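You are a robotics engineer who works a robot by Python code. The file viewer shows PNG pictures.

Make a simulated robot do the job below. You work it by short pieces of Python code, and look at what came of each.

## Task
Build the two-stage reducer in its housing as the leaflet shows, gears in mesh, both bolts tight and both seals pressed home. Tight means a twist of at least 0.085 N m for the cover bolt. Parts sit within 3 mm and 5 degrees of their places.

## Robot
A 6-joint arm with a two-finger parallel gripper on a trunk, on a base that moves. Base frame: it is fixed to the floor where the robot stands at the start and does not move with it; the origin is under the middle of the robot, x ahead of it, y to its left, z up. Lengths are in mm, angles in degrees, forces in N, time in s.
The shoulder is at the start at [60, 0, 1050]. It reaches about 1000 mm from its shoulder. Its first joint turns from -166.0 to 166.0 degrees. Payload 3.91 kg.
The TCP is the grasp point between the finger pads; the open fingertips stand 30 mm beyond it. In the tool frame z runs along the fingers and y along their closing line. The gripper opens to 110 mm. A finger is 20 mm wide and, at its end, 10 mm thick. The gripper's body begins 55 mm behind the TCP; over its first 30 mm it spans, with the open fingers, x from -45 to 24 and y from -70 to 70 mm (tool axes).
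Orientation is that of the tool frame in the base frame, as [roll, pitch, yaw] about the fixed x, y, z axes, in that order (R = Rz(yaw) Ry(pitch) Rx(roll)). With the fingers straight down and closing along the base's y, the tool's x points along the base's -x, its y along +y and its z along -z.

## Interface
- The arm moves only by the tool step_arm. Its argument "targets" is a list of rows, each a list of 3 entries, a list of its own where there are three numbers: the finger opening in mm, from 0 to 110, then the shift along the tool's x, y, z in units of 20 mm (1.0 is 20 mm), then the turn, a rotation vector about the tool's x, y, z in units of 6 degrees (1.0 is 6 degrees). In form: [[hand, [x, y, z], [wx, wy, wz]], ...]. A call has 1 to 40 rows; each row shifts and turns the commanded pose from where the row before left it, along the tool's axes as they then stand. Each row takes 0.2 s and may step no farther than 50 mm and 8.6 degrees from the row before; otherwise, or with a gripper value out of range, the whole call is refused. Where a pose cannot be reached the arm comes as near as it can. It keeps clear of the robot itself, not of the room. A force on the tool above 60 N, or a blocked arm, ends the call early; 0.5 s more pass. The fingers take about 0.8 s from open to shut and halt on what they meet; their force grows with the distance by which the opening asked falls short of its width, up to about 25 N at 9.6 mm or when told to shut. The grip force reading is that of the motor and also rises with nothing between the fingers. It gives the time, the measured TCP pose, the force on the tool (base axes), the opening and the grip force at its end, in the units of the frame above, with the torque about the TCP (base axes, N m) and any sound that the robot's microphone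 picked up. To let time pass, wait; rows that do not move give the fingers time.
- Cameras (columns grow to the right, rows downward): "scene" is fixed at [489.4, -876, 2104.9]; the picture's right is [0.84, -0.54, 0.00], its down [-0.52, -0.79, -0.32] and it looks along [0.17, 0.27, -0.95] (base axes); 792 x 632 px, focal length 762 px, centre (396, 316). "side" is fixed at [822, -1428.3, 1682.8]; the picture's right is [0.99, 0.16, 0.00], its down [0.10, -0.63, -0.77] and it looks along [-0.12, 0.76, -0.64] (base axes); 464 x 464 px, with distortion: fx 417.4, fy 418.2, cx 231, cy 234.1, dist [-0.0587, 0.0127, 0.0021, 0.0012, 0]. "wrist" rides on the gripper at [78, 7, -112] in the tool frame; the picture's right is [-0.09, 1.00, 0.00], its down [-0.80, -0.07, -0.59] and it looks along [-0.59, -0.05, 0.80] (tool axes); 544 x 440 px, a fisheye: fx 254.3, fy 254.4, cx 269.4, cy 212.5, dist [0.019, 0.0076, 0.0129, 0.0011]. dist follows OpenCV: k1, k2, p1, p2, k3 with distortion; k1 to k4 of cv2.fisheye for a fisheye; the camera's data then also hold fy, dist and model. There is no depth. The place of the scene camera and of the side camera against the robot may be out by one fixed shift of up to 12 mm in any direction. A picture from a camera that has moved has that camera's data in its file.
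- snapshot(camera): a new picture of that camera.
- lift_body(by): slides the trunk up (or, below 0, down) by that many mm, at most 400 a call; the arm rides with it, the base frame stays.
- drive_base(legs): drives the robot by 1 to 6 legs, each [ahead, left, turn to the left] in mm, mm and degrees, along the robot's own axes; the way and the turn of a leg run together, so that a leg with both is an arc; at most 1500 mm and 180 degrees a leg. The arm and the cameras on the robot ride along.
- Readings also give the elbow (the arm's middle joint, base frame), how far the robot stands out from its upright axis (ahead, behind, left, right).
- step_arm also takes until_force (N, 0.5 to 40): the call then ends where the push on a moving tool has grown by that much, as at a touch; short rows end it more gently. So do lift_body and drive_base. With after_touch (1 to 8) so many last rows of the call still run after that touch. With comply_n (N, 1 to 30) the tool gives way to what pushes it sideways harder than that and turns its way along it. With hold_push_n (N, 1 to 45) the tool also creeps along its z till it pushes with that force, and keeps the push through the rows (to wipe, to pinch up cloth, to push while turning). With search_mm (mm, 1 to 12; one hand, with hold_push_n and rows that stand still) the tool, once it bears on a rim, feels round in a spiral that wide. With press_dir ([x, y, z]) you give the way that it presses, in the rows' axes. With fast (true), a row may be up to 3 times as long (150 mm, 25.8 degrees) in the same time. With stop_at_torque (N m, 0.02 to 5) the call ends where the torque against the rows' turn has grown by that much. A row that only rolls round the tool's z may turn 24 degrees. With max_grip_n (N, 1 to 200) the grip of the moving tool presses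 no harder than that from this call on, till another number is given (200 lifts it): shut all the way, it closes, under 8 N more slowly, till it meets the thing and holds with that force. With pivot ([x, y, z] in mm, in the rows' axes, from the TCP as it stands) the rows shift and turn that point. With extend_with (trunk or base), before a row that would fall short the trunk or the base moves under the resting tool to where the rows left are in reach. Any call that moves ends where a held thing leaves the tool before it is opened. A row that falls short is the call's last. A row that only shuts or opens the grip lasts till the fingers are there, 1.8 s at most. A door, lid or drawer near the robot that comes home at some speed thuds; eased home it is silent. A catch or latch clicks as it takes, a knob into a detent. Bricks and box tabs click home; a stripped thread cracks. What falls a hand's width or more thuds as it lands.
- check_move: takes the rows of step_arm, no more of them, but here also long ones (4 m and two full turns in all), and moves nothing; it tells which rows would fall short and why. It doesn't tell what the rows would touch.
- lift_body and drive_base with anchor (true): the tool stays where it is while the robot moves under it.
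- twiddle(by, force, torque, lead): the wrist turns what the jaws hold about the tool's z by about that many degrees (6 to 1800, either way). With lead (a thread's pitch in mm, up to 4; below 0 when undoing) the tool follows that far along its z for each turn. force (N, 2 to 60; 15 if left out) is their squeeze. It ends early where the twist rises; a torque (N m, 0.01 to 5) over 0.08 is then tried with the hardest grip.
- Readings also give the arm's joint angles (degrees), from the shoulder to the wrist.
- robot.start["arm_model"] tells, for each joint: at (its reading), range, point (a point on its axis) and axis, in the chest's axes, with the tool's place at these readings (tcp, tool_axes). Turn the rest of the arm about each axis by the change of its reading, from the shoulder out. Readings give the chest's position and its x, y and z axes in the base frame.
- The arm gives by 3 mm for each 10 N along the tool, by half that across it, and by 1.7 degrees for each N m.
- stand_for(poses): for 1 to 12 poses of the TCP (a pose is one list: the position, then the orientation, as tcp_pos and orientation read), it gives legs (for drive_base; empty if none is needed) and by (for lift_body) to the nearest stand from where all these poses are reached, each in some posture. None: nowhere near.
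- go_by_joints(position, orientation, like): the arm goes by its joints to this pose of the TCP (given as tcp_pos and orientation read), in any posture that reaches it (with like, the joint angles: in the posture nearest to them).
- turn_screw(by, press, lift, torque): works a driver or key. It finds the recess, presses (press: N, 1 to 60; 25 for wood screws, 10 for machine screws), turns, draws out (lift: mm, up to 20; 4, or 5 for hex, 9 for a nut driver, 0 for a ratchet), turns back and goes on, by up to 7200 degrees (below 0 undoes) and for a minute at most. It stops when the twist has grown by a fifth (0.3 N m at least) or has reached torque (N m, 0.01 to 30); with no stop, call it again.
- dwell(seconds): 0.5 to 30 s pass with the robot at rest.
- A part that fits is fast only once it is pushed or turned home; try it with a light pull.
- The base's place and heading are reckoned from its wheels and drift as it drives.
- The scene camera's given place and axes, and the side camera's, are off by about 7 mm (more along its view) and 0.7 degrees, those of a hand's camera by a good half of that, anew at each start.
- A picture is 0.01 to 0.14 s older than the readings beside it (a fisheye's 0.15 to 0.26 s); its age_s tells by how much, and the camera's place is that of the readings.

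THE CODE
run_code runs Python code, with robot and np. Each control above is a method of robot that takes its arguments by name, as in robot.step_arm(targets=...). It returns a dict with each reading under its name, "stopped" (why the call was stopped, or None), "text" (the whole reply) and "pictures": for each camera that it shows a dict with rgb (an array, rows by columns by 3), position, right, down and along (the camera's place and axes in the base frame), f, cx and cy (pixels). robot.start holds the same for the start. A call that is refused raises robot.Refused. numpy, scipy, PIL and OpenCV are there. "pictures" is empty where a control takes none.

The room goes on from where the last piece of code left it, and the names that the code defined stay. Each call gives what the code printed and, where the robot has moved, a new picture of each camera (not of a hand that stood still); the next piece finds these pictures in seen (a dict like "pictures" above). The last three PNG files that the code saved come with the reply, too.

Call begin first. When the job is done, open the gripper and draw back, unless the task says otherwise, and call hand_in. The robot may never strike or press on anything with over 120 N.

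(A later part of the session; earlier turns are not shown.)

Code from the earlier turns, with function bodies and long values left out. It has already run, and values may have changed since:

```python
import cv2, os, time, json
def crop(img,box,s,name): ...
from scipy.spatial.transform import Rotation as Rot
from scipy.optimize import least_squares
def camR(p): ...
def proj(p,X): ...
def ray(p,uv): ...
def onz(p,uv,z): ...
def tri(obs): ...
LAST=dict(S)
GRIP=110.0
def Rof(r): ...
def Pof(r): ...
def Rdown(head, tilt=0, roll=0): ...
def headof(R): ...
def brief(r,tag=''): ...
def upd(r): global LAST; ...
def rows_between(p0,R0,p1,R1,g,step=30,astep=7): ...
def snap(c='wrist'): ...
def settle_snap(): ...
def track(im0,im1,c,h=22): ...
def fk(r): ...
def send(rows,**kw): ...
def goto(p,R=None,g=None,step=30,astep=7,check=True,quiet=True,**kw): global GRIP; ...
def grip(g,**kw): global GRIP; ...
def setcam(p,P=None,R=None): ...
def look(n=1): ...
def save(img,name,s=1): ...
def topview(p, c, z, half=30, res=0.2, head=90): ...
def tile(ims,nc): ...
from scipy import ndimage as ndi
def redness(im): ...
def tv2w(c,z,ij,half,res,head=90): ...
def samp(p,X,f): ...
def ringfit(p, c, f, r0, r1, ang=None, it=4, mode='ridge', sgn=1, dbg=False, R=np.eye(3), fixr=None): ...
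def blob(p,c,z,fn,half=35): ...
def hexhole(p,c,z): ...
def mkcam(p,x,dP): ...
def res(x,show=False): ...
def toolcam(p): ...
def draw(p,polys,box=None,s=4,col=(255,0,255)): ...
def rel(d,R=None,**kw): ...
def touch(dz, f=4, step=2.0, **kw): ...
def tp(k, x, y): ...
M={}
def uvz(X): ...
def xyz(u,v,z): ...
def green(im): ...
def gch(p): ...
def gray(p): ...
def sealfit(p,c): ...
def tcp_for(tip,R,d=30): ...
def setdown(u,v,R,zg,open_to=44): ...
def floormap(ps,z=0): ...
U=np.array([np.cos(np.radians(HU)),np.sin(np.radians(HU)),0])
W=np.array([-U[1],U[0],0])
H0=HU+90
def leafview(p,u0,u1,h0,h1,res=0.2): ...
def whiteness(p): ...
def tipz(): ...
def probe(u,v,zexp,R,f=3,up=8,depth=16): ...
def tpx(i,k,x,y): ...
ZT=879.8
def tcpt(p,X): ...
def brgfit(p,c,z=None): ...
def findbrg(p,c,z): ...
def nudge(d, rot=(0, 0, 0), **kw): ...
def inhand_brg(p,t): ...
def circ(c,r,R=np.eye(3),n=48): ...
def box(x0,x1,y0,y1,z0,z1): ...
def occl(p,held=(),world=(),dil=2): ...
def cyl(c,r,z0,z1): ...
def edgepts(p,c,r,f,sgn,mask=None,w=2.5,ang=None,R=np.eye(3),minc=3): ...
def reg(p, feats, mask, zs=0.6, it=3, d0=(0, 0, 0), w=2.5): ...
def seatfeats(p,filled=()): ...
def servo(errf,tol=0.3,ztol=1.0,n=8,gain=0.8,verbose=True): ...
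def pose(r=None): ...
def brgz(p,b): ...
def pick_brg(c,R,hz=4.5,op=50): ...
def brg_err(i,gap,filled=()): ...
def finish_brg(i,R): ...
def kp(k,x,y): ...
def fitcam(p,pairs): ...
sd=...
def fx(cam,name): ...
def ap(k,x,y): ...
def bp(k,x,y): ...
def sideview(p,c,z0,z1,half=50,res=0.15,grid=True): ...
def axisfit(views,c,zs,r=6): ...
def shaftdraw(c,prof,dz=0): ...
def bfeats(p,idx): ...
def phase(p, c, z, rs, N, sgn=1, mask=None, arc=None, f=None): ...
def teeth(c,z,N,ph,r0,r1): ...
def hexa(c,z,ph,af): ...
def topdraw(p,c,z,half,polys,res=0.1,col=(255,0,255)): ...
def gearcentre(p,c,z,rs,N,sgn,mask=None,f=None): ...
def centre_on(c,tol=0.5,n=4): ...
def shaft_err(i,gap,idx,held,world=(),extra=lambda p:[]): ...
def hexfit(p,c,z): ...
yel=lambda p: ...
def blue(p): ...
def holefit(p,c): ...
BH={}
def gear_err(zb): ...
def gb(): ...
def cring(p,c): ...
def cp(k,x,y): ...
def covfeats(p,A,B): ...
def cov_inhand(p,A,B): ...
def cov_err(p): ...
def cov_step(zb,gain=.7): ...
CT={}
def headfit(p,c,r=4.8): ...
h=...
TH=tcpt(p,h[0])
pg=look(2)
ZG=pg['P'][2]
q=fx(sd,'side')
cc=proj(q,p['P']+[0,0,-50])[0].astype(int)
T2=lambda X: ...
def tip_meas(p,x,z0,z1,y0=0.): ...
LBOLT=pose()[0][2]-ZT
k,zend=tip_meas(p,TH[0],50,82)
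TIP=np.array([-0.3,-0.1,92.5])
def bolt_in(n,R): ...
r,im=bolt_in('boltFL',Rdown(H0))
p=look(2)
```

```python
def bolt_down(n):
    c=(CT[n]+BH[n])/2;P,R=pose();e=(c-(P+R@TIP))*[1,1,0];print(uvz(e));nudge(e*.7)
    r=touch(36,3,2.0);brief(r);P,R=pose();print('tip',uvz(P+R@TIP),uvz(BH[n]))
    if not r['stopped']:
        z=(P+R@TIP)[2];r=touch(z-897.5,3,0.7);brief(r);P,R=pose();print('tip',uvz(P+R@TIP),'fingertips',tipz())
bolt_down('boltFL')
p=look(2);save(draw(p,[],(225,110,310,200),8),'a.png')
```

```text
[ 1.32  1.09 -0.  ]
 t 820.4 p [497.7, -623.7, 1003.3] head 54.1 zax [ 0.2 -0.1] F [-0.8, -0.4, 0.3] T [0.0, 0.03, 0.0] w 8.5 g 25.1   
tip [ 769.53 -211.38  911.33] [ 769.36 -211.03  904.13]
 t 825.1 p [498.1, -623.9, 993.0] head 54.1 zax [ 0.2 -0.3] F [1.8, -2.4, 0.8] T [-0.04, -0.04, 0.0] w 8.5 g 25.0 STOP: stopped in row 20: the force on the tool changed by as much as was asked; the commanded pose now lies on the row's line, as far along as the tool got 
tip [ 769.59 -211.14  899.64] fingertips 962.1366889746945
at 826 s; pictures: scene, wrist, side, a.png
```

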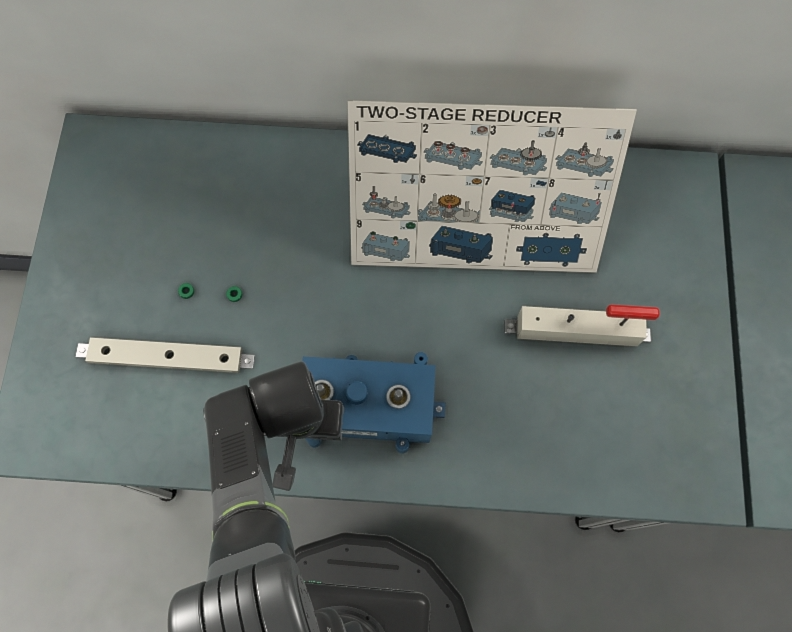

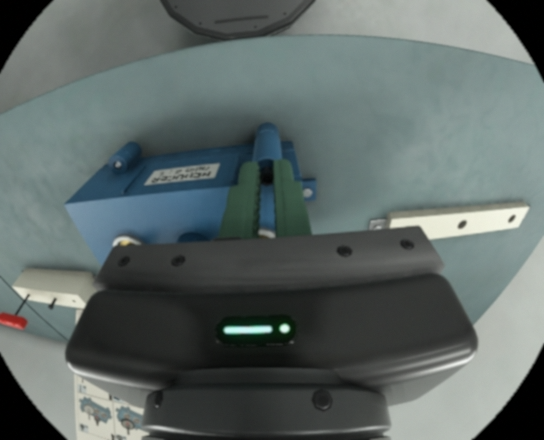

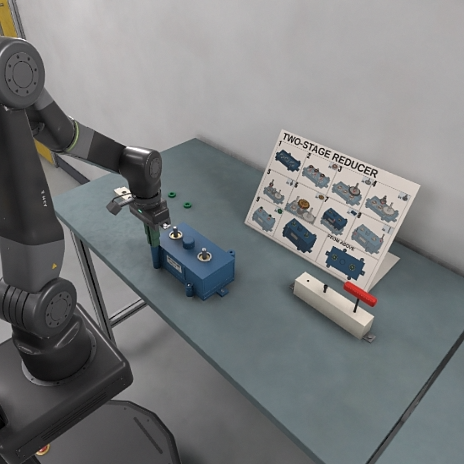

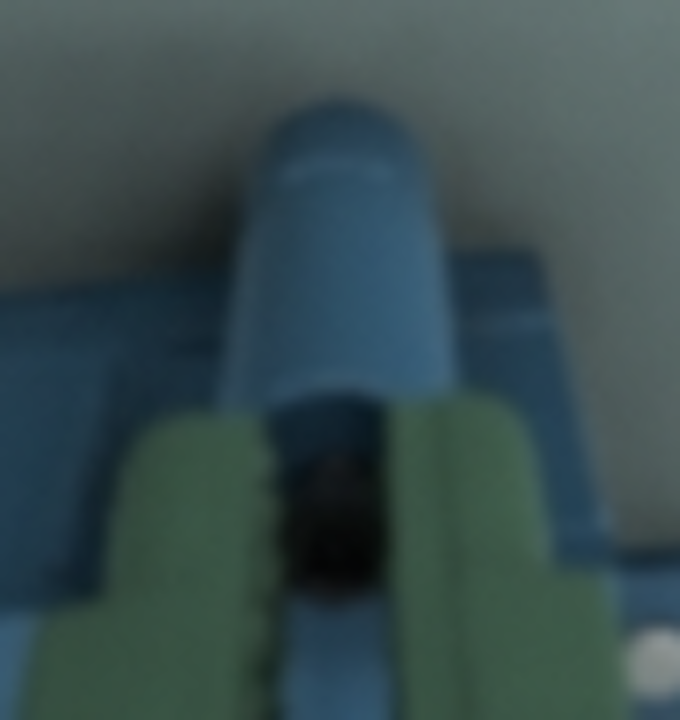

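```python
nudge([0.6,-0.8,0]);r=touch(2.5,4,0.5);brief(r);print(tipz())
z0=pose()[0][2]
r=upd(robot.twiddle(by=720,force=12,torque=0.06,lead=0.8));print(r['text']);print(pose()[0][2]-z0,uvz(pose()[0]))
GRIP=r['grip_width']
p=look(3);save(draw(p,[],(225,110,310,200),8),'a.png')
```

```text
t 827.1 p [498.1, -624.0, 993.0] head 54.1 zax [ 0.1 -0.1] F [-2.3, 2.7, 1.2] T [0.06, 0.03, -0.04] w 8.5 g 24.9 STOP: stopped in row 3: the force on the tool changed by as much as was asked; the commanded pose now lies on the row's line, as far along as the tool got 
961.7646454625826
time: 871.5
tcp_pos: [497.0, -623.3, 989.7]
orientation: [179.9, 0.6, -126.0]
ft_force: [-0.5, 0.2, -0.2]
mean force: [0.05, -0.23, -0.28]
torque: [0.02, 0.01, 0.02]
grip_width: 15.8
grasp_force: 0.0
joint angles: [-24.0, 18.5, 0.0, 113.5, -0.1, 47.5, 23.0]
elbow: [380.7, -838.7, 1474.0]
trunk travel left (down, up): [-465.0, 75.0]
robot x, y, heading: [322.2, -973.6, 52.9]
stands out: [430.0, 280.0, 280.0, 280.0]
chest position: [323.4, -973.1, 1049.6]
chest axes: [[0.6033, 0.7975, -0.0004], [-0.7975, 0.6033, -0.0003], [0.0, 0.0005, 1.0]]
fingers rolled: 720.0
strokes: 6
-1.6173499382398404 [ 768.71 -212.48  990.15]
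at 872 s; pictures: scene, wrist, side, a.png
```

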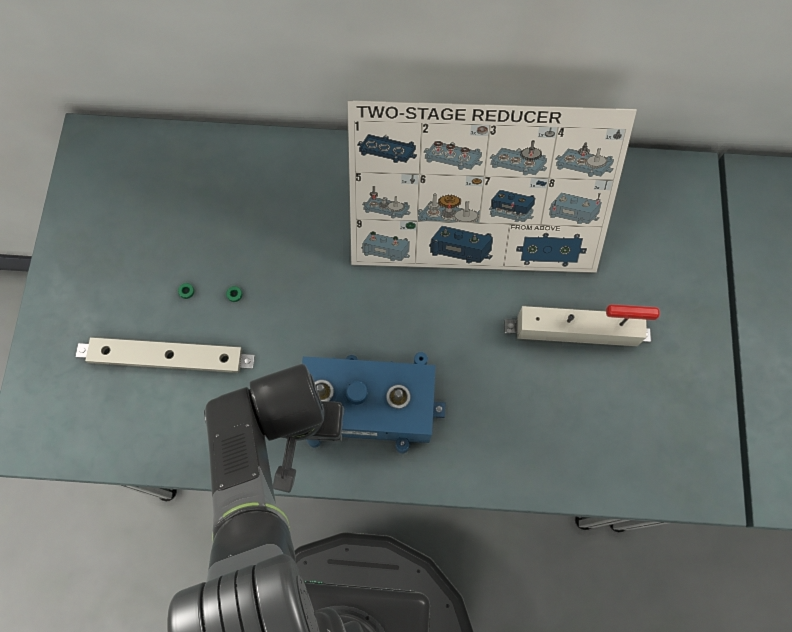

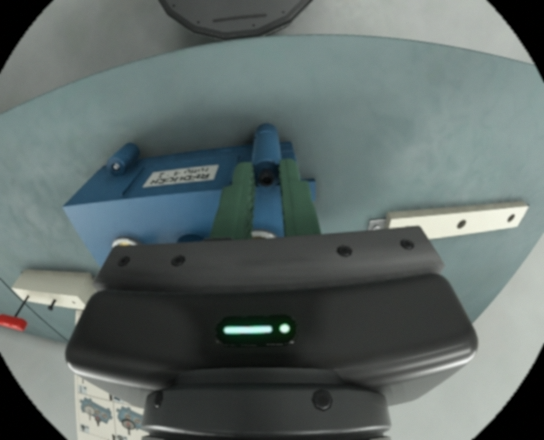

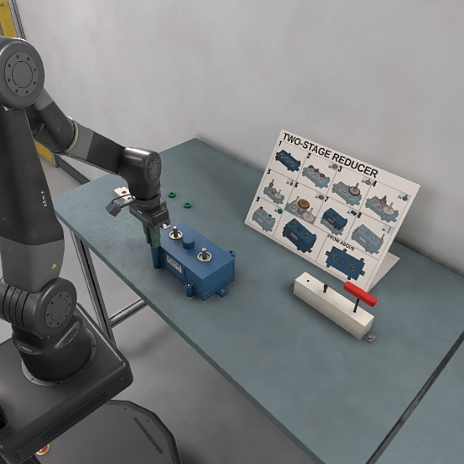

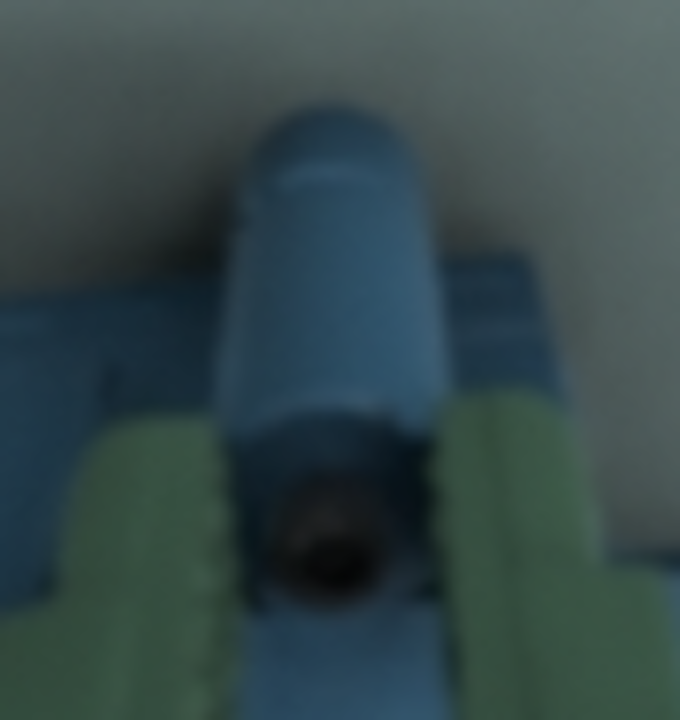

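```python
def headz(n,R,zexp):
    c=CT[n];grip(0,max_grip_n=10);goto([c[0],c[1],zexp+30+6],R,step=6);r=touch(14,3,0.6);z=tipz();rel([0,0,25],step=10);return round(z,2),bool(r['stopped'])
GRIP=16;rel([0,0,22],step=8)
print('head FL',headz('boltFL',Rdown(H0),969))
rel([0,0,50]);c=M['bolt2h'];R=Rdown(H0-90)
goto(xyz(1000,-100,1060),Rdown(H0-45),g=28);goto([c[0],c[1],1050],R);goto([c[0],c[1],973],R,step=8,until_force=4);brief(LAST);assert not LAST['stopped']
for k in range(6):
    p=look(2);h=headfit(p,c,4.4);e=h[0]-p['P'];e[2]=972.7-p['P'][2];print(uvz(e),h[1:])
    if np.abs(e[:2]).max()<.45 and abs(e[2])<1 or k==5: break
    nudge(e*.6)
save(draw(p,[circ(h[0],4.4),circ(h[0]*[1,1,0]+[0,0,928.5],2.8)],(225,130,310,215),9),'a.png')
```

```text
head FL (np.float64(968.0), True)
 t 889.2 p [939.8, -681.8, 971.7] head -35.7 zax [ 0.2 -0.3] F [-0.2, -0.6, -0.4] T [-0.03, 0.01, -0.01] w 28.1 g 0.0   
[ 3.06 -0.34  1.09] (np.float64(4.284341440552708), 0.03871285808752578)
[ 1.31 -0.31 -0.56] (np.float64(4.457621362850885), 0.023105888099589134)
[0.1  0.7  0.62] (np.float64(4.371847273993935), 0.04996856361142621)
[-0.35  0.83 -0.11] (np.float64(4.452273229953946), 0.055906396701685956)
[ 0.94 -0.44 -0.42] (np.float64(4.490932849684752), 0.05190960000525591)
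[-0.28 -0.34 -0.03] (np.float64(4.479579215439761), 0.05420946276477112)
at 895 s; pictures: scene, wrist, side, a.png
```

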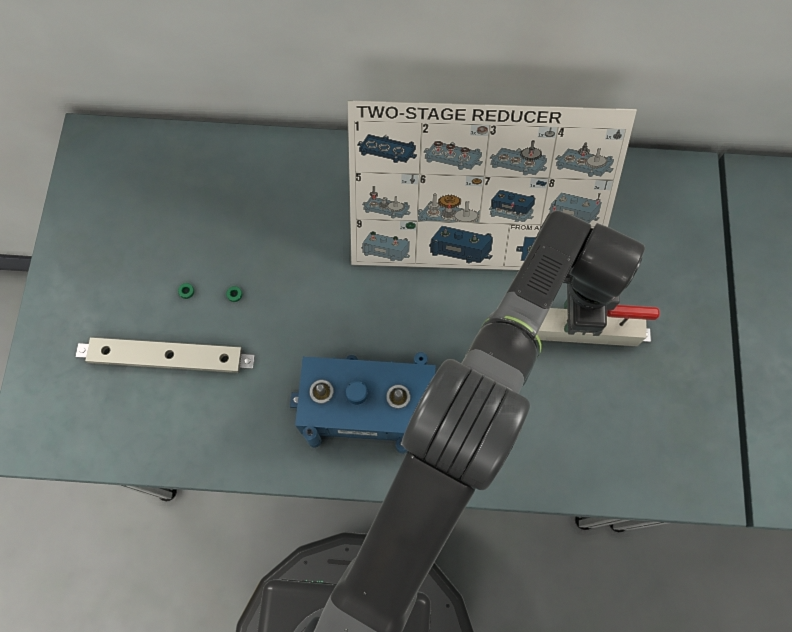

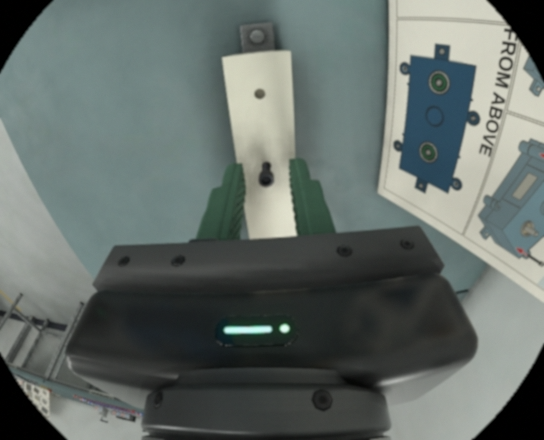

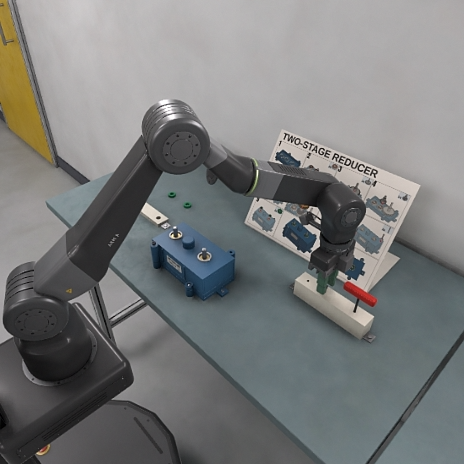

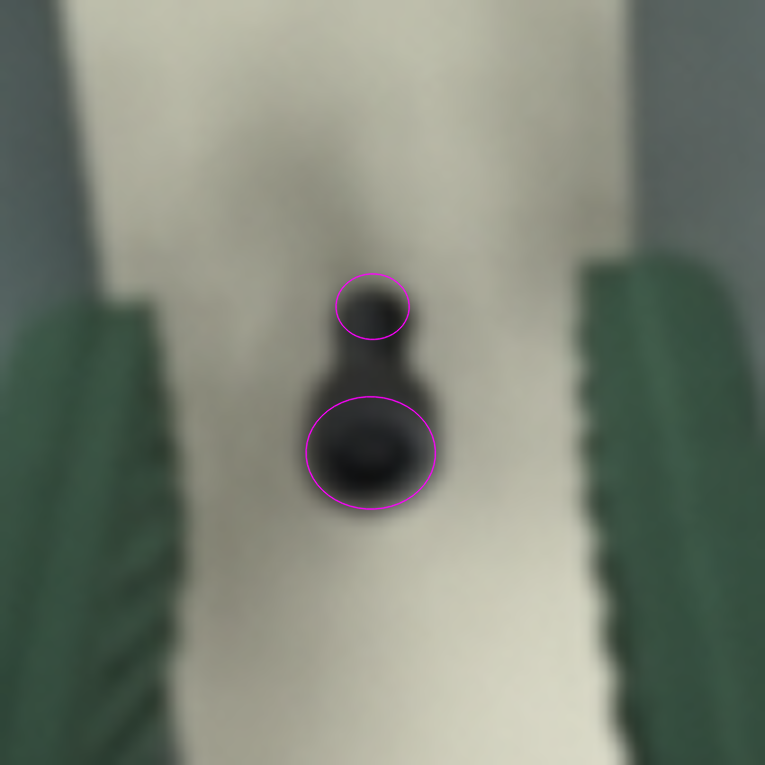

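```python
TH=tcpt(p,h[0]);r=grip(0,max_grip_n=200);brief(r)
pg=look(2);ZG=pg['P'][2];print(TH,ZG)
r=send([[GRIP,[0,0,-.15],[0,0,0]]]*25,until_force=6);brief(r)
rel([0,0,20]);goto(xyz(1060,-90,1075),Rdown(H0-30));goto(xyz(1040,-130,1030),Rdown(H0))
p=look(4);k,zend=tip_meas(p,0.15,50,82);print(k,np.polyval(k,[22,91]),zend)
zt=92.5+(ZG-972.7);xt=76.4-(76.4-0.15)*(zt+114.7)/(zend+114.7)-1.86;TIP=np.array([xt,np.polyval(k,zt),zt]);print(TIP)
save(draw(toolcam(p),[circ(TIP,2.4)],(245,120,290,190),10),'a.png')
```

```text
t 895.6 p [943.0, -683.4, 972.8] head -35.5 zax [-0.  -0.2] F [-0.4, 0.0, -0.4] T [-0.03, -0.02, 0.05] w 8.9 g 25.1   
[ 0.37 -0.3  21.37] 973.166421216489
 t 901.6 p [942.4, -682.7, 1049.0] head -35.5 zax [-0.  -0.2] F [0.6, 0.4, 0.0] T [-0.01, -0.02, -0.02] w 8.9 g 24.7   
[ 0.01 -0.42] [-0.29  0.12] 98.4000000000003
[ 0.23  0.13 92.97]
at 906 s; pictures: scene, wrist, side, a.png
```

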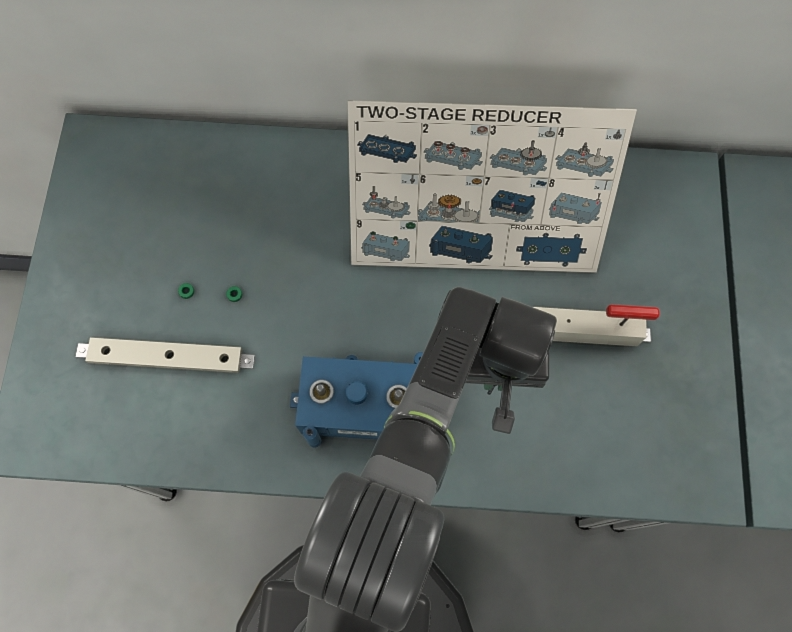

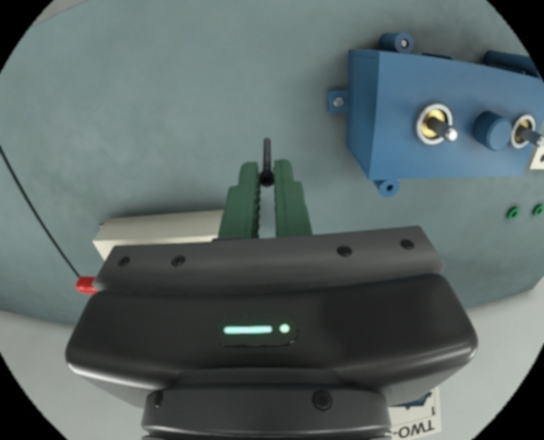

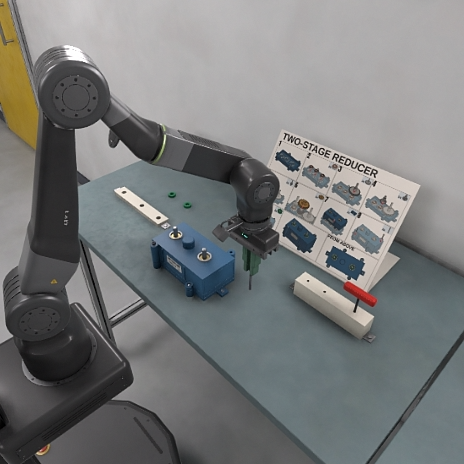

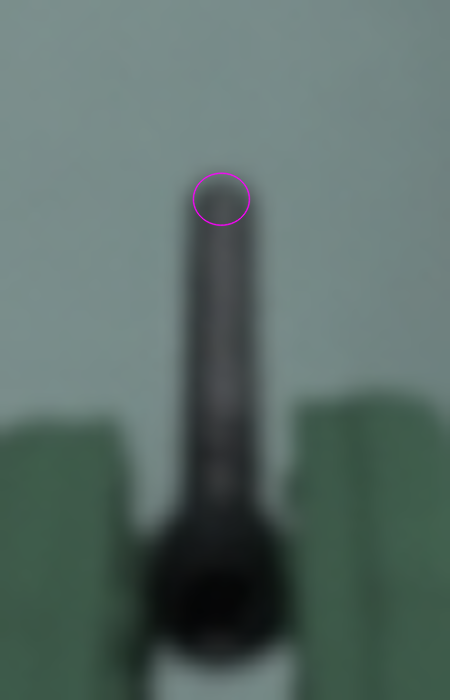

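```python
r,im=bolt_in('boltBR',Rdown(H0))
if not r['stopped']: bolt_down('boltBR')
p=look(2);save(np.hstack([im,draw(p,[],(235,130,300,210),8)]),'a.png')
```

```text
hole [-0.26 -0.01  0.  ] (np.float64(2.900034374801632), 0.08703452965077685)
  err [  1.11   0.5  -16.07]
  err [ 0.15  0.55 -7.08]
  err [ 0.3   1.11 -2.54]
  err [ 0.31 -0.63 -1.28]
  err [-0.54 -0.35 -0.75]
  err [0.23 0.26 0.48]
 t 920.1 p [700.5, -615.9, 1040.3] head 54.1 zax [0.1 0.1] F [1.0, -0.5, -0.4] T [-0.02, 0.01, 0.01] w 8.9 g 25.8   
tip 947.8344406278073
[ 0.17 -0.88 -0.  ]
 t 924.9 p [701.0, -616.6, 1005.4] head 54.2 zax [0.1 0.1] F [0.1, -0.3, -0.1] T [0.01, 0.01, 0.0] w 8.9 g 24.5   
tip [929.66 -87.3  911.54] [928.81 -86.76 903.83]
 t 929.3 p [701.9, -615.6, 992.3] head 54.1 zax [0.  0.2] F [0.3, -0.2, 0.2] T [0.01, 0.01, -0.02] w 8.9 g 25.0 STOP: stopped in row 20: the force on the tool changed by as much as was asked; the commanded pose now lies on the row's line, as far along as the tool got 
tip [929.45 -86.43 899.34] fingertips 962.307231528755
at 930 s; pictures: scene, wrist, side, a.png
```

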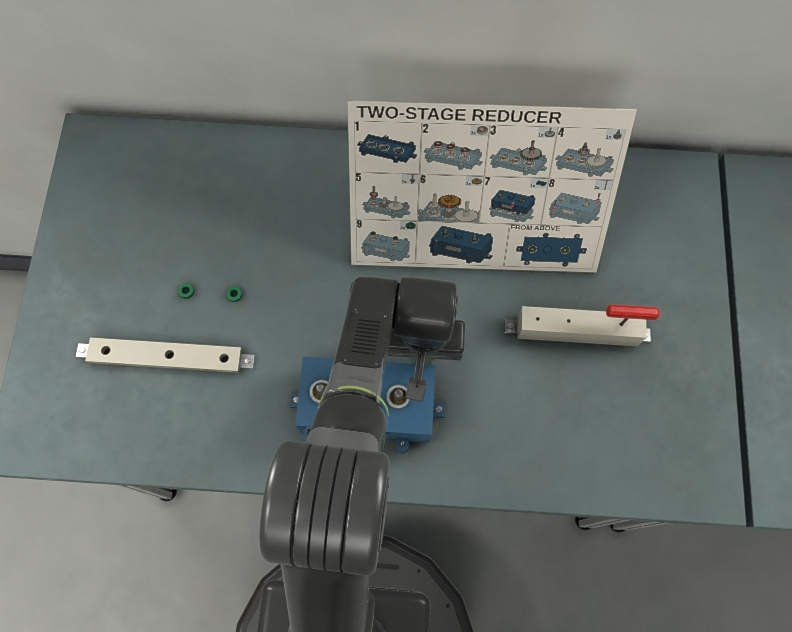

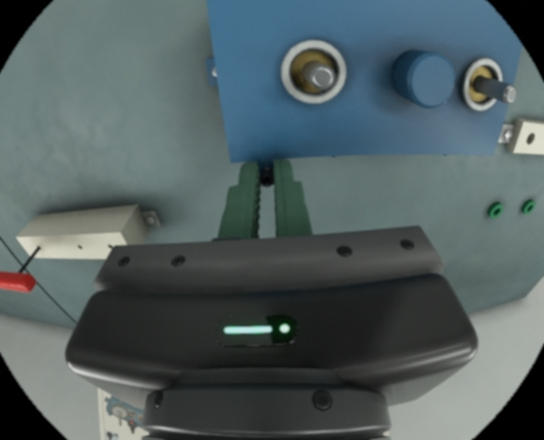

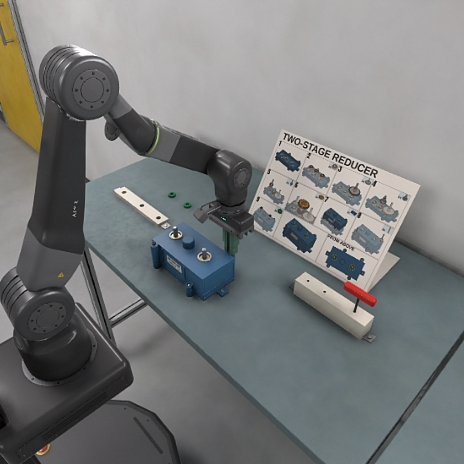

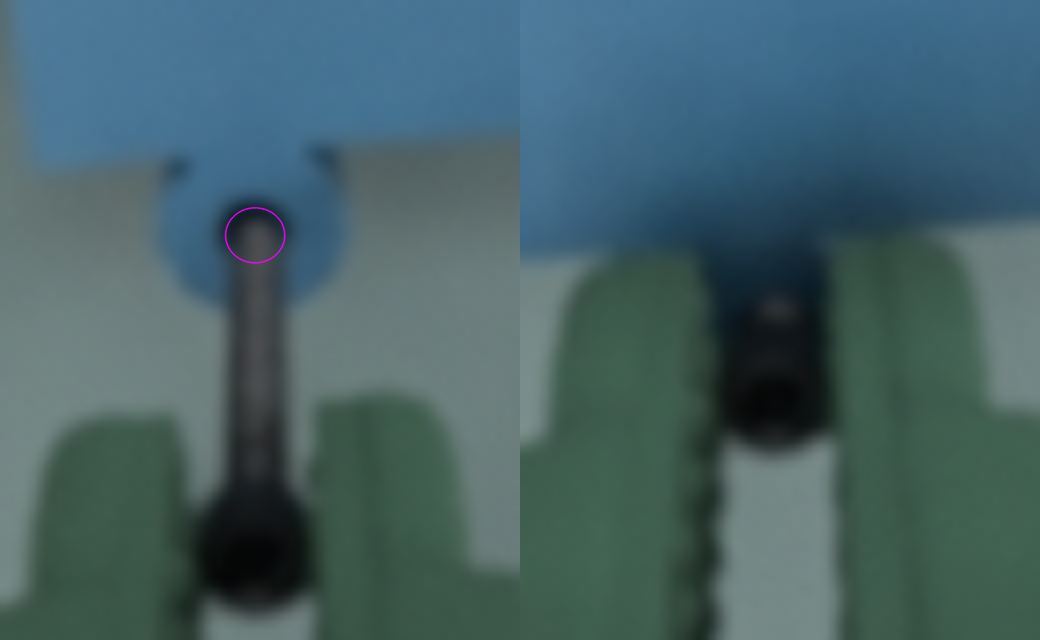

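```python
r=touch(2.5,4,0.5);print(tipz())
z0=pose()[0][2]
r=upd(robot.twiddle(by=720,force=12,torque=0.06,lead=0.8));print(r['text'].split('chest axes')[1]);print(pose()[0][2]-z0,uvz(pose()[0]))
GRIP=16;rel([0,0,22],step=8)
print('head BR',headz('boltBR',Rdown(H0),969))
rel([0,0,50]);YV=[]
for u,v,z,h in ((1250,0,1065,H0),(1250,0,1065,H0-90),(1250,-110,1000,H0-90),(1330,-110,1000,H0-90)):
    if len(YV)==2: goto(xyz(u,v,1065),Rdown(h),g=20)
    goto(xyz(u,v,z),Rdown(h),g=50 if len(YV)<2 else 20);YV.append(look(3))
rel([0,0,70])
kh=M['keyhole']
save(np.hstack([sideview(YV[3],kh,915,1015,50),topview(YV[0],kh,995,50,.15,H0)[:667]]),'a.png')
save(tile([q['rgb'][0:250,100:544] for q in YV],2),'b.png',2)
```

```text
962.2358220630732
: [[0.6033, 0.7975, -0.001], [-0.7975, 0.6033, 0.0002], [0.0008, 0.0007, 1.0]]
fingers rolled: 720.0
strokes: 6
-1.728085048994899 [929.31 -86.62 990.51]
head BR (np.float64(968.32), True)
Traceback (most recent call last):
  File "code82", line 13, in <module>
    save(np.hstack([sideview(YV[3],kh,915,1015,50),topview(YV[0],kh,995,50,.15,H0)[:667]]),'a.png')
         ~~~~~~~~~^^^^^^^^^^^^^^^^^^^^^^^^^^^^^^^^^^^^^^^^^^^^^^^^^^^^^^^^^^^^^^^^^^^^^^^^
ValueError: all the input array dimensions except for the concatenation axis must match exactly, but along dimension 0, the array at index 0 has size 667 and the array at index 1 has size 666
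at 998 s; pictures: scene, wrist, side
```

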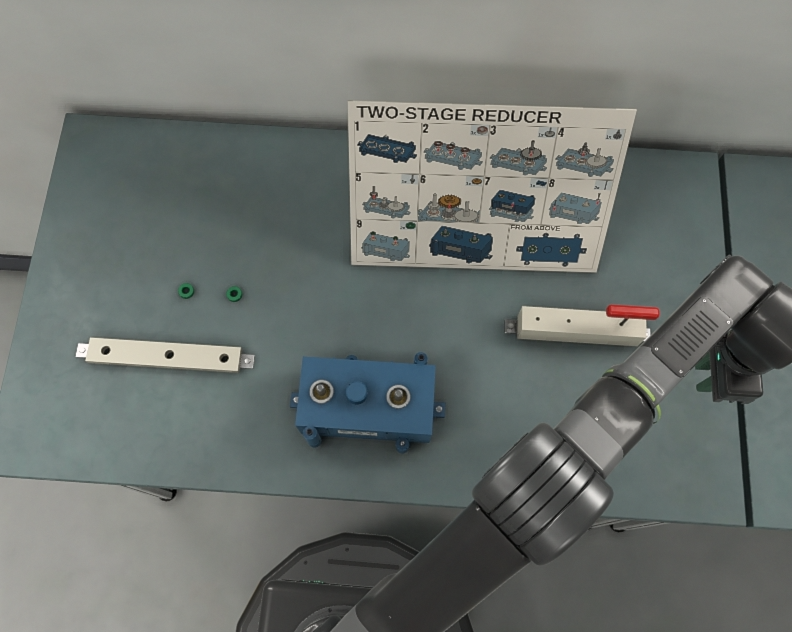

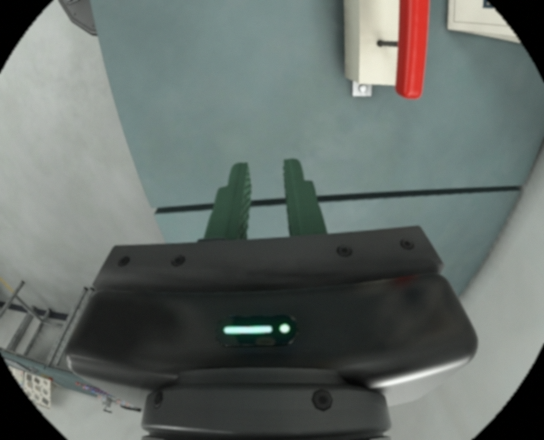

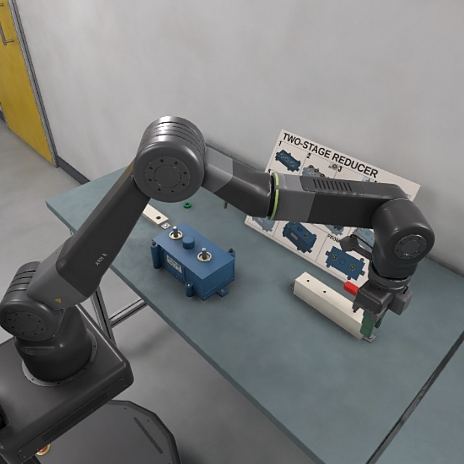

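```python
goto(xyz(1250,-60,1070),Rdown(H0-90))
save(tile([sideview(YV[2],kh,915,1015,50),topview(YV[0],kh,995,50,.15,H0),topview(YV[1],kh,995,50,.15,H0)],3),'a.png')
save(tile([q['rgb'][0:250,100:544] for q in YV],2),'b.png',2)
```

```text
at 999 s; pictures: scene, wrist, side, b.png
```

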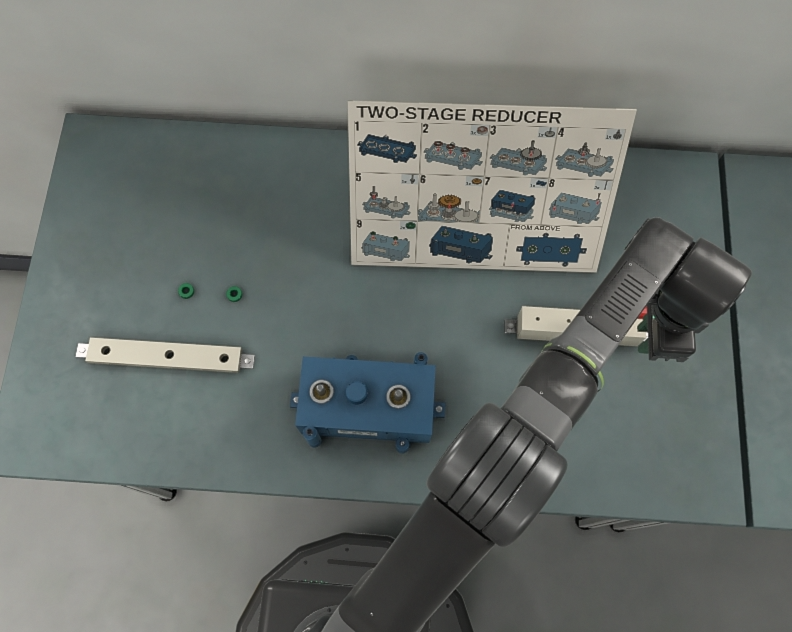

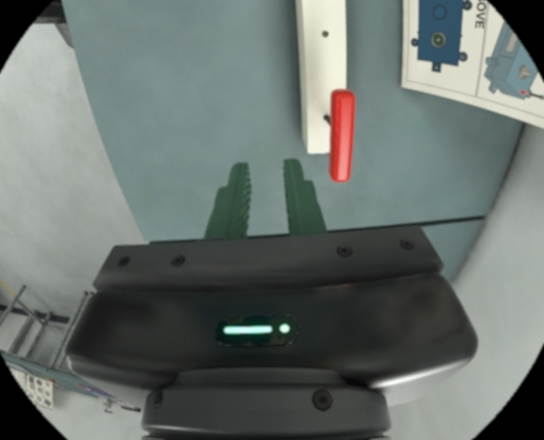

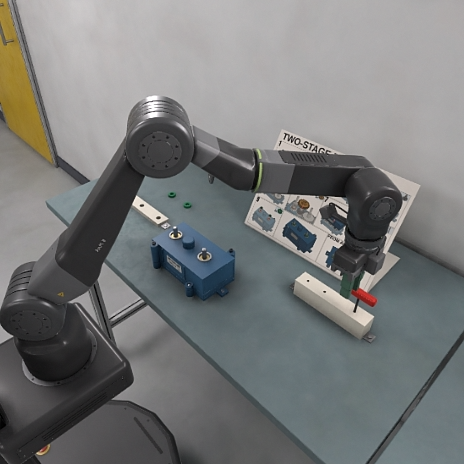

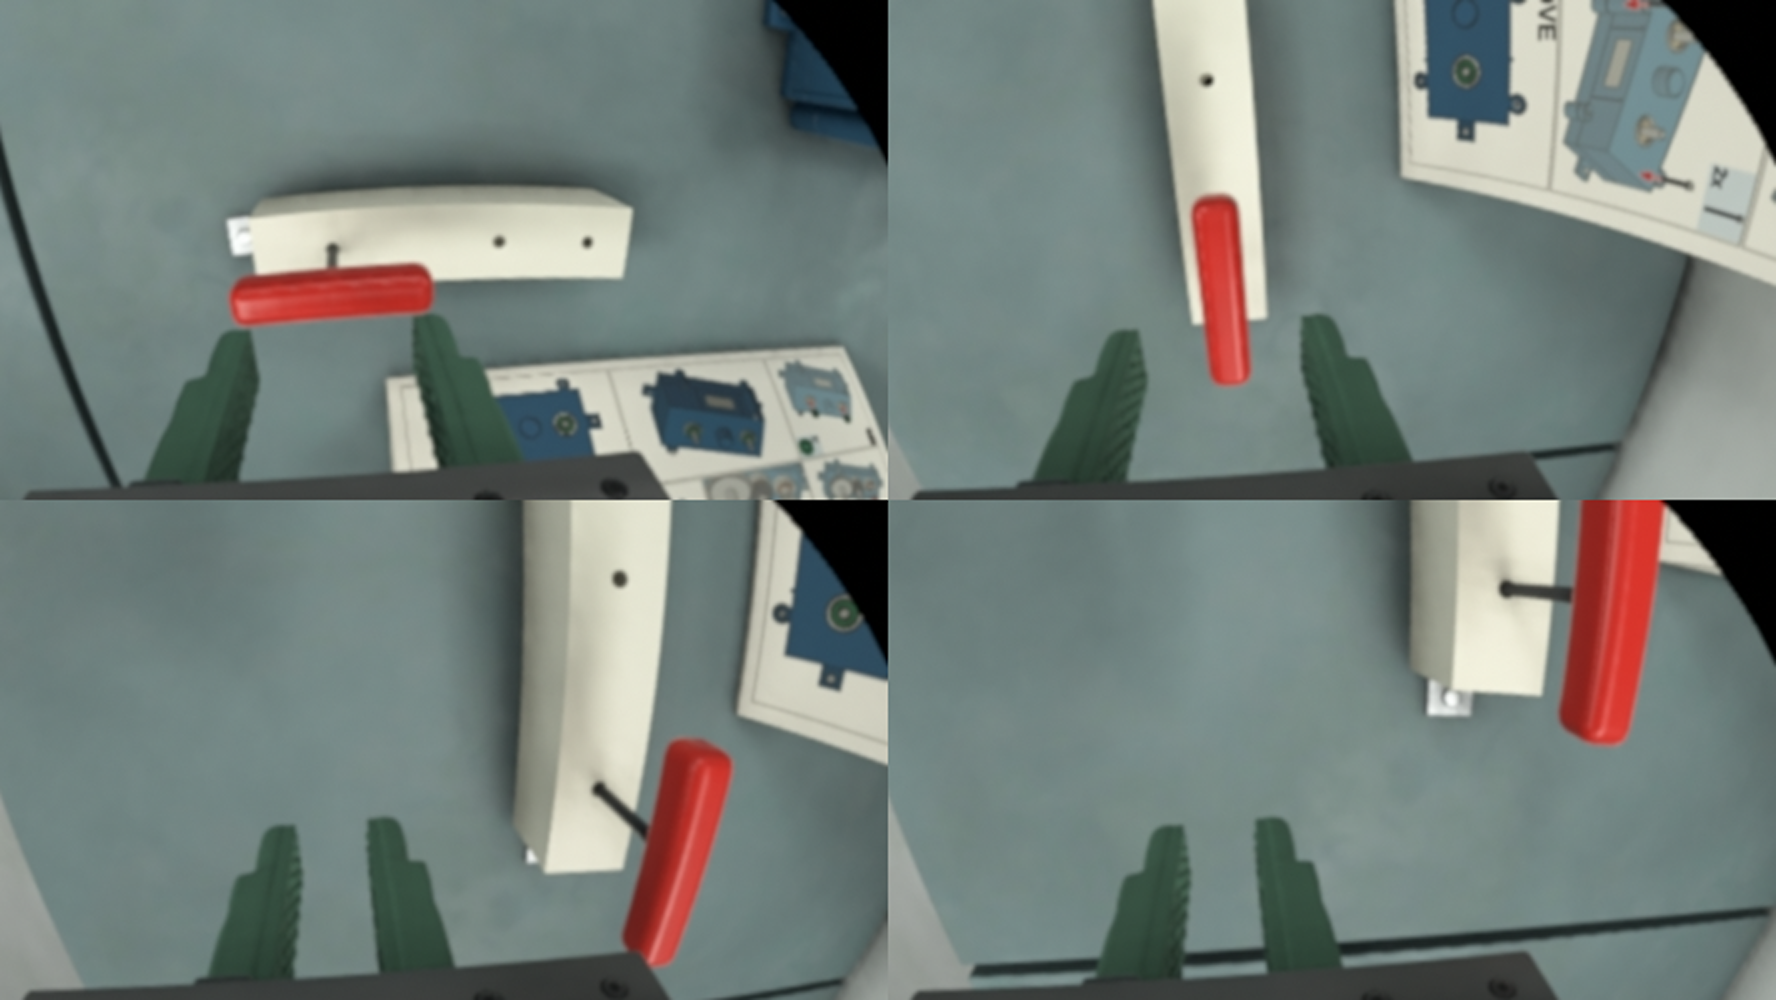

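```python
def redcont(p):
    f=p['rgb'].astype(np.float32);g=f[...,0]-f[...,1];big=cv2.resize(g,None,fx=4,fy=4,interpolation=cv2.INTER_CUBIC);m=(big>0.45*np.percentile(g[g>60],50)).astype(np.uint8)
    cs,_=cv2.findContours(m,cv2.RETR_EXTERNAL,cv2.CHAIN_APPROX_NONE);c=max(cs,key=cv2.contourArea)[:,0][::8].astype(float);uv=(c+.5)/4-.5
    mk=occl(p,dil=3);ij=np.clip(np.round(uv).astype(int),0,[543,439]);return uv[mk[ij[:,1],ij[:,0]]==0]
def boxres(x,views,frame=None):
    Rb=(np.array([U,W,[0,0,1]]).T if frame is None else frame)@Rot.from_rotvec(np.radians(x[7:10])).as_matrix();o=[]
    for pos,D in views:
        t0=(x[:3]-pos)@D.T;ts=t0[:,None]+np.arange(-45,45,.5)[None];X=(pos+D[:,None]*ts[...,None]-x[:3])@Rb
        q=np.abs(X)-(x[3:6]-x[6]);sd_=np.linalg.norm(np.maximum(q,0),axis=2)+np.minimum(q.max(2),0)-x[6];o.append(sd_.min(1))
    return np.concatenate(o)
pk=look(3)
views=[(q['position'],ray(q,redcont(q))) for q in YV+[pk]]
s=least_squares(lambda x:np.r_[boxres(x,views),x[7]*2],np.r_[xyz(1250,0.5,990),40,8,8,3,0,0,0],loss='cauchy',f_scale=.4,diff_step=None);print(uvz(s.x[:3]),s.x[3:],np.median(np.abs(s.fun)));KB=s.x.copy()
for zs in (range(934,945),range(948,960)):
    print(uvz(axisfit(YV+[pk],kh,zs,r=2.2)[0]) if 0 else '')
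def linepos(p,c,z):
    d=np.array(c)-p['position'];d[2]=0;d/=np.linalg.norm(d);rt=np.array([d[1],-d[0],0]);xs=np.arange(-6,6,.1);v=samp(p,np.array([c[0],c[1],z])+xs[:,None]*rt,gray(p));bg=np.interp(xs,[xs[3],xs[-4]],[v[:7].mean(),v[-7:].mean()]);w=np.clip((bg-v)-.3*(bg-v).max(),0,None);return rt,(w*xs).sum()/w.sum()
for z in (935,940,945,950,960):
    print(z,[(np.round(uvz(a)[:2],2).tolist(),round(b,2)) for a,b in [linepos(q,KB[:3],z) for q in (YV[0],YV[2],YV[3])]])
```

```text
[1250.41    0.17  989.91] [39.58  8.37  9.78  5.74  0.15  1.21  0.02] 0.22945063420915357


935 [([0.99, -0.13], np.float64(-1.24)), ([0.8, -0.6], np.float64(-0.51)), ([1.0, 0.04], np.float64(0.34))]
940 [([0.99, -0.13], np.float64(-1.27)), ([0.8, -0.6], np.float64(-0.46)), ([1.0, 0.04], np.float64(0.35))]
945 [([0.99, -0.13], np.float64(-1.23)), ([0.8, -0.6], np.float64(-0.45)), ([1.0, 0.04], np.float64(0.4))]
950 [([0.99, -0.13], np.float64(-1.22)), ([0.8, -0.6], np.float64(-0.44)), ([1.0, 0.04], np.float64(0.41))]
960 [([0.99, -0.13], np.float64(-0.89)), ([0.8, -0.6], np.float64(-0.49)), ([1.0, 0.04], np.float64(0.33))]
at 1000 s; pictures: scene, wrist, side
```

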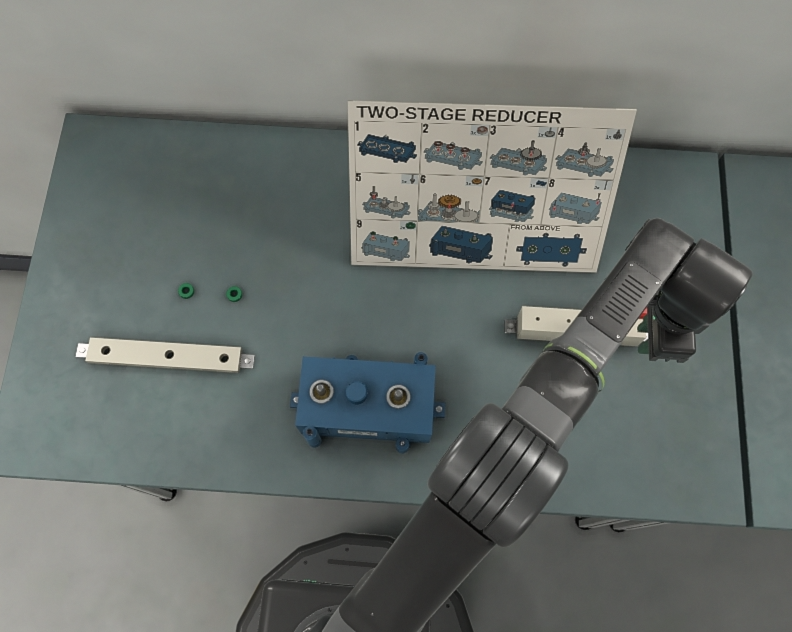

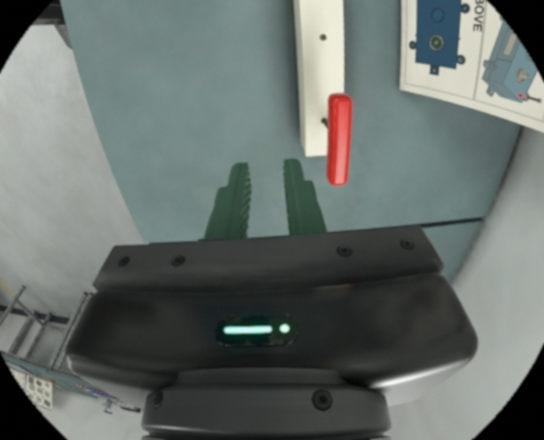

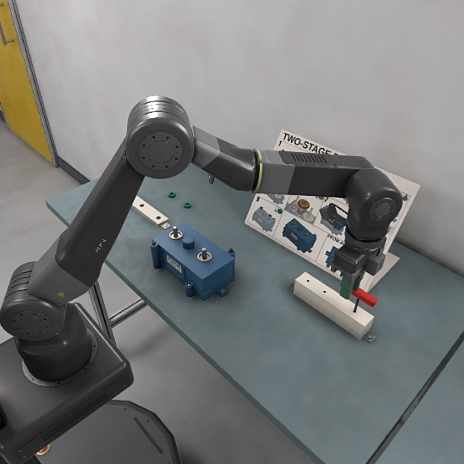

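```python
R=Rdown(H0-90);c=KB[:3].copy()
def keypos(p,c0):
    v=[(p['position'],ray(p,redcont(p)))]
    s=least_squares(lambda x:np.r_[boxres(np.r_[x[:3],KB[3:7],0,0,x[3]],v),(x[2]-c0[2])*2.0],np.r_[c0,0],loss='cauchy',f_scale=.4);return s.x[:3],s.x[3],np.median(np.abs(s.fun)),len(s.fun)
goto([c[0],c[1],1050],R,g=44);p=look(2);k=keypos(p,c);print(uvz(k[0]),k[1:])
goto([c[0],c[1],1002],R,step=6,until_force=4);brief(LAST)
for i in range(6):
    p=look(2);k=keypos(p,c);e=(k[0]+c)/2-p['P'];e[2]=1002-p['P'][2];print(uvz(k[0]),uvz(e),k[1:])
    if np.abs(e[:2]).max()<.4 and abs(e[2])<1.2 or i==5: break
    nudge(e*.6)
r=grip(0,max_grip_n=200);brief(r)
pg=look(3);k=keypos(pg,c);TK=tcpt(pg,(k[0]+c)/2);PKEY=pg['P'].copy();RKEY=pg['R'].copy();print(TK,k[1:],uvz(PKEY));brief(LAST)
r=send([[GRIP,[0,0,-.15],[0,0,0]]]*22,until_force=8);brief(r)
p=look(3)
save(np.hstack([q['rgb'][90:245,205:330] for q in(pg,p)]),'a.png',5)
```

```text
[1250.48    0.35  989.78] (np.float64(-0.032368609785008766), np.float64(0.09647603608377153), 115)
 t 1003.5 p [1012.9, -734.1, 1001.3] head -36.0 zax [-0. -0.] F [-1.0, -0.5, -0.4] T [0.02, 0.0, 0.02] w 44.0 g 0.1   
[1250.02    0.42  989.86] [0.36 0.   0.76] (np.float64(-0.12054364647550528), np.float64(0.09788376275727995), 121)
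 t 1005.0 p [1012.7, -734.3, 1001.3] head -36.0 zax [ 0.1 -0.2] F [-0.6, 0.1, 1.3] T [0.0, -0.04, -0.04] w 17.4 g 24.8   
[-0.16 -0.16 11.76] (np.float64(-0.2194813631236778), np.float64(0.04991663127610391), 51) [1250.11    0.33 1001.67]
 t 1005.5 p [1012.7, -734.3, 1001.3] head -36.0 zax [ 0.1 -0.2] F [0.0, 0.2, 0.1] T [-0.02, -0.04, 0.01] w 17.4 g 25.1   
 t 1010.3 p [1013.2, -734.3, 1067.3] head -36.0 zax [ 0.  -0.1] F [0.3, 0.2, -0.4] T [0.01, -0.02, 0.01] w 17.4 g 24.9
at 1011 s; pictures: scene, wrist, side, a.png
```

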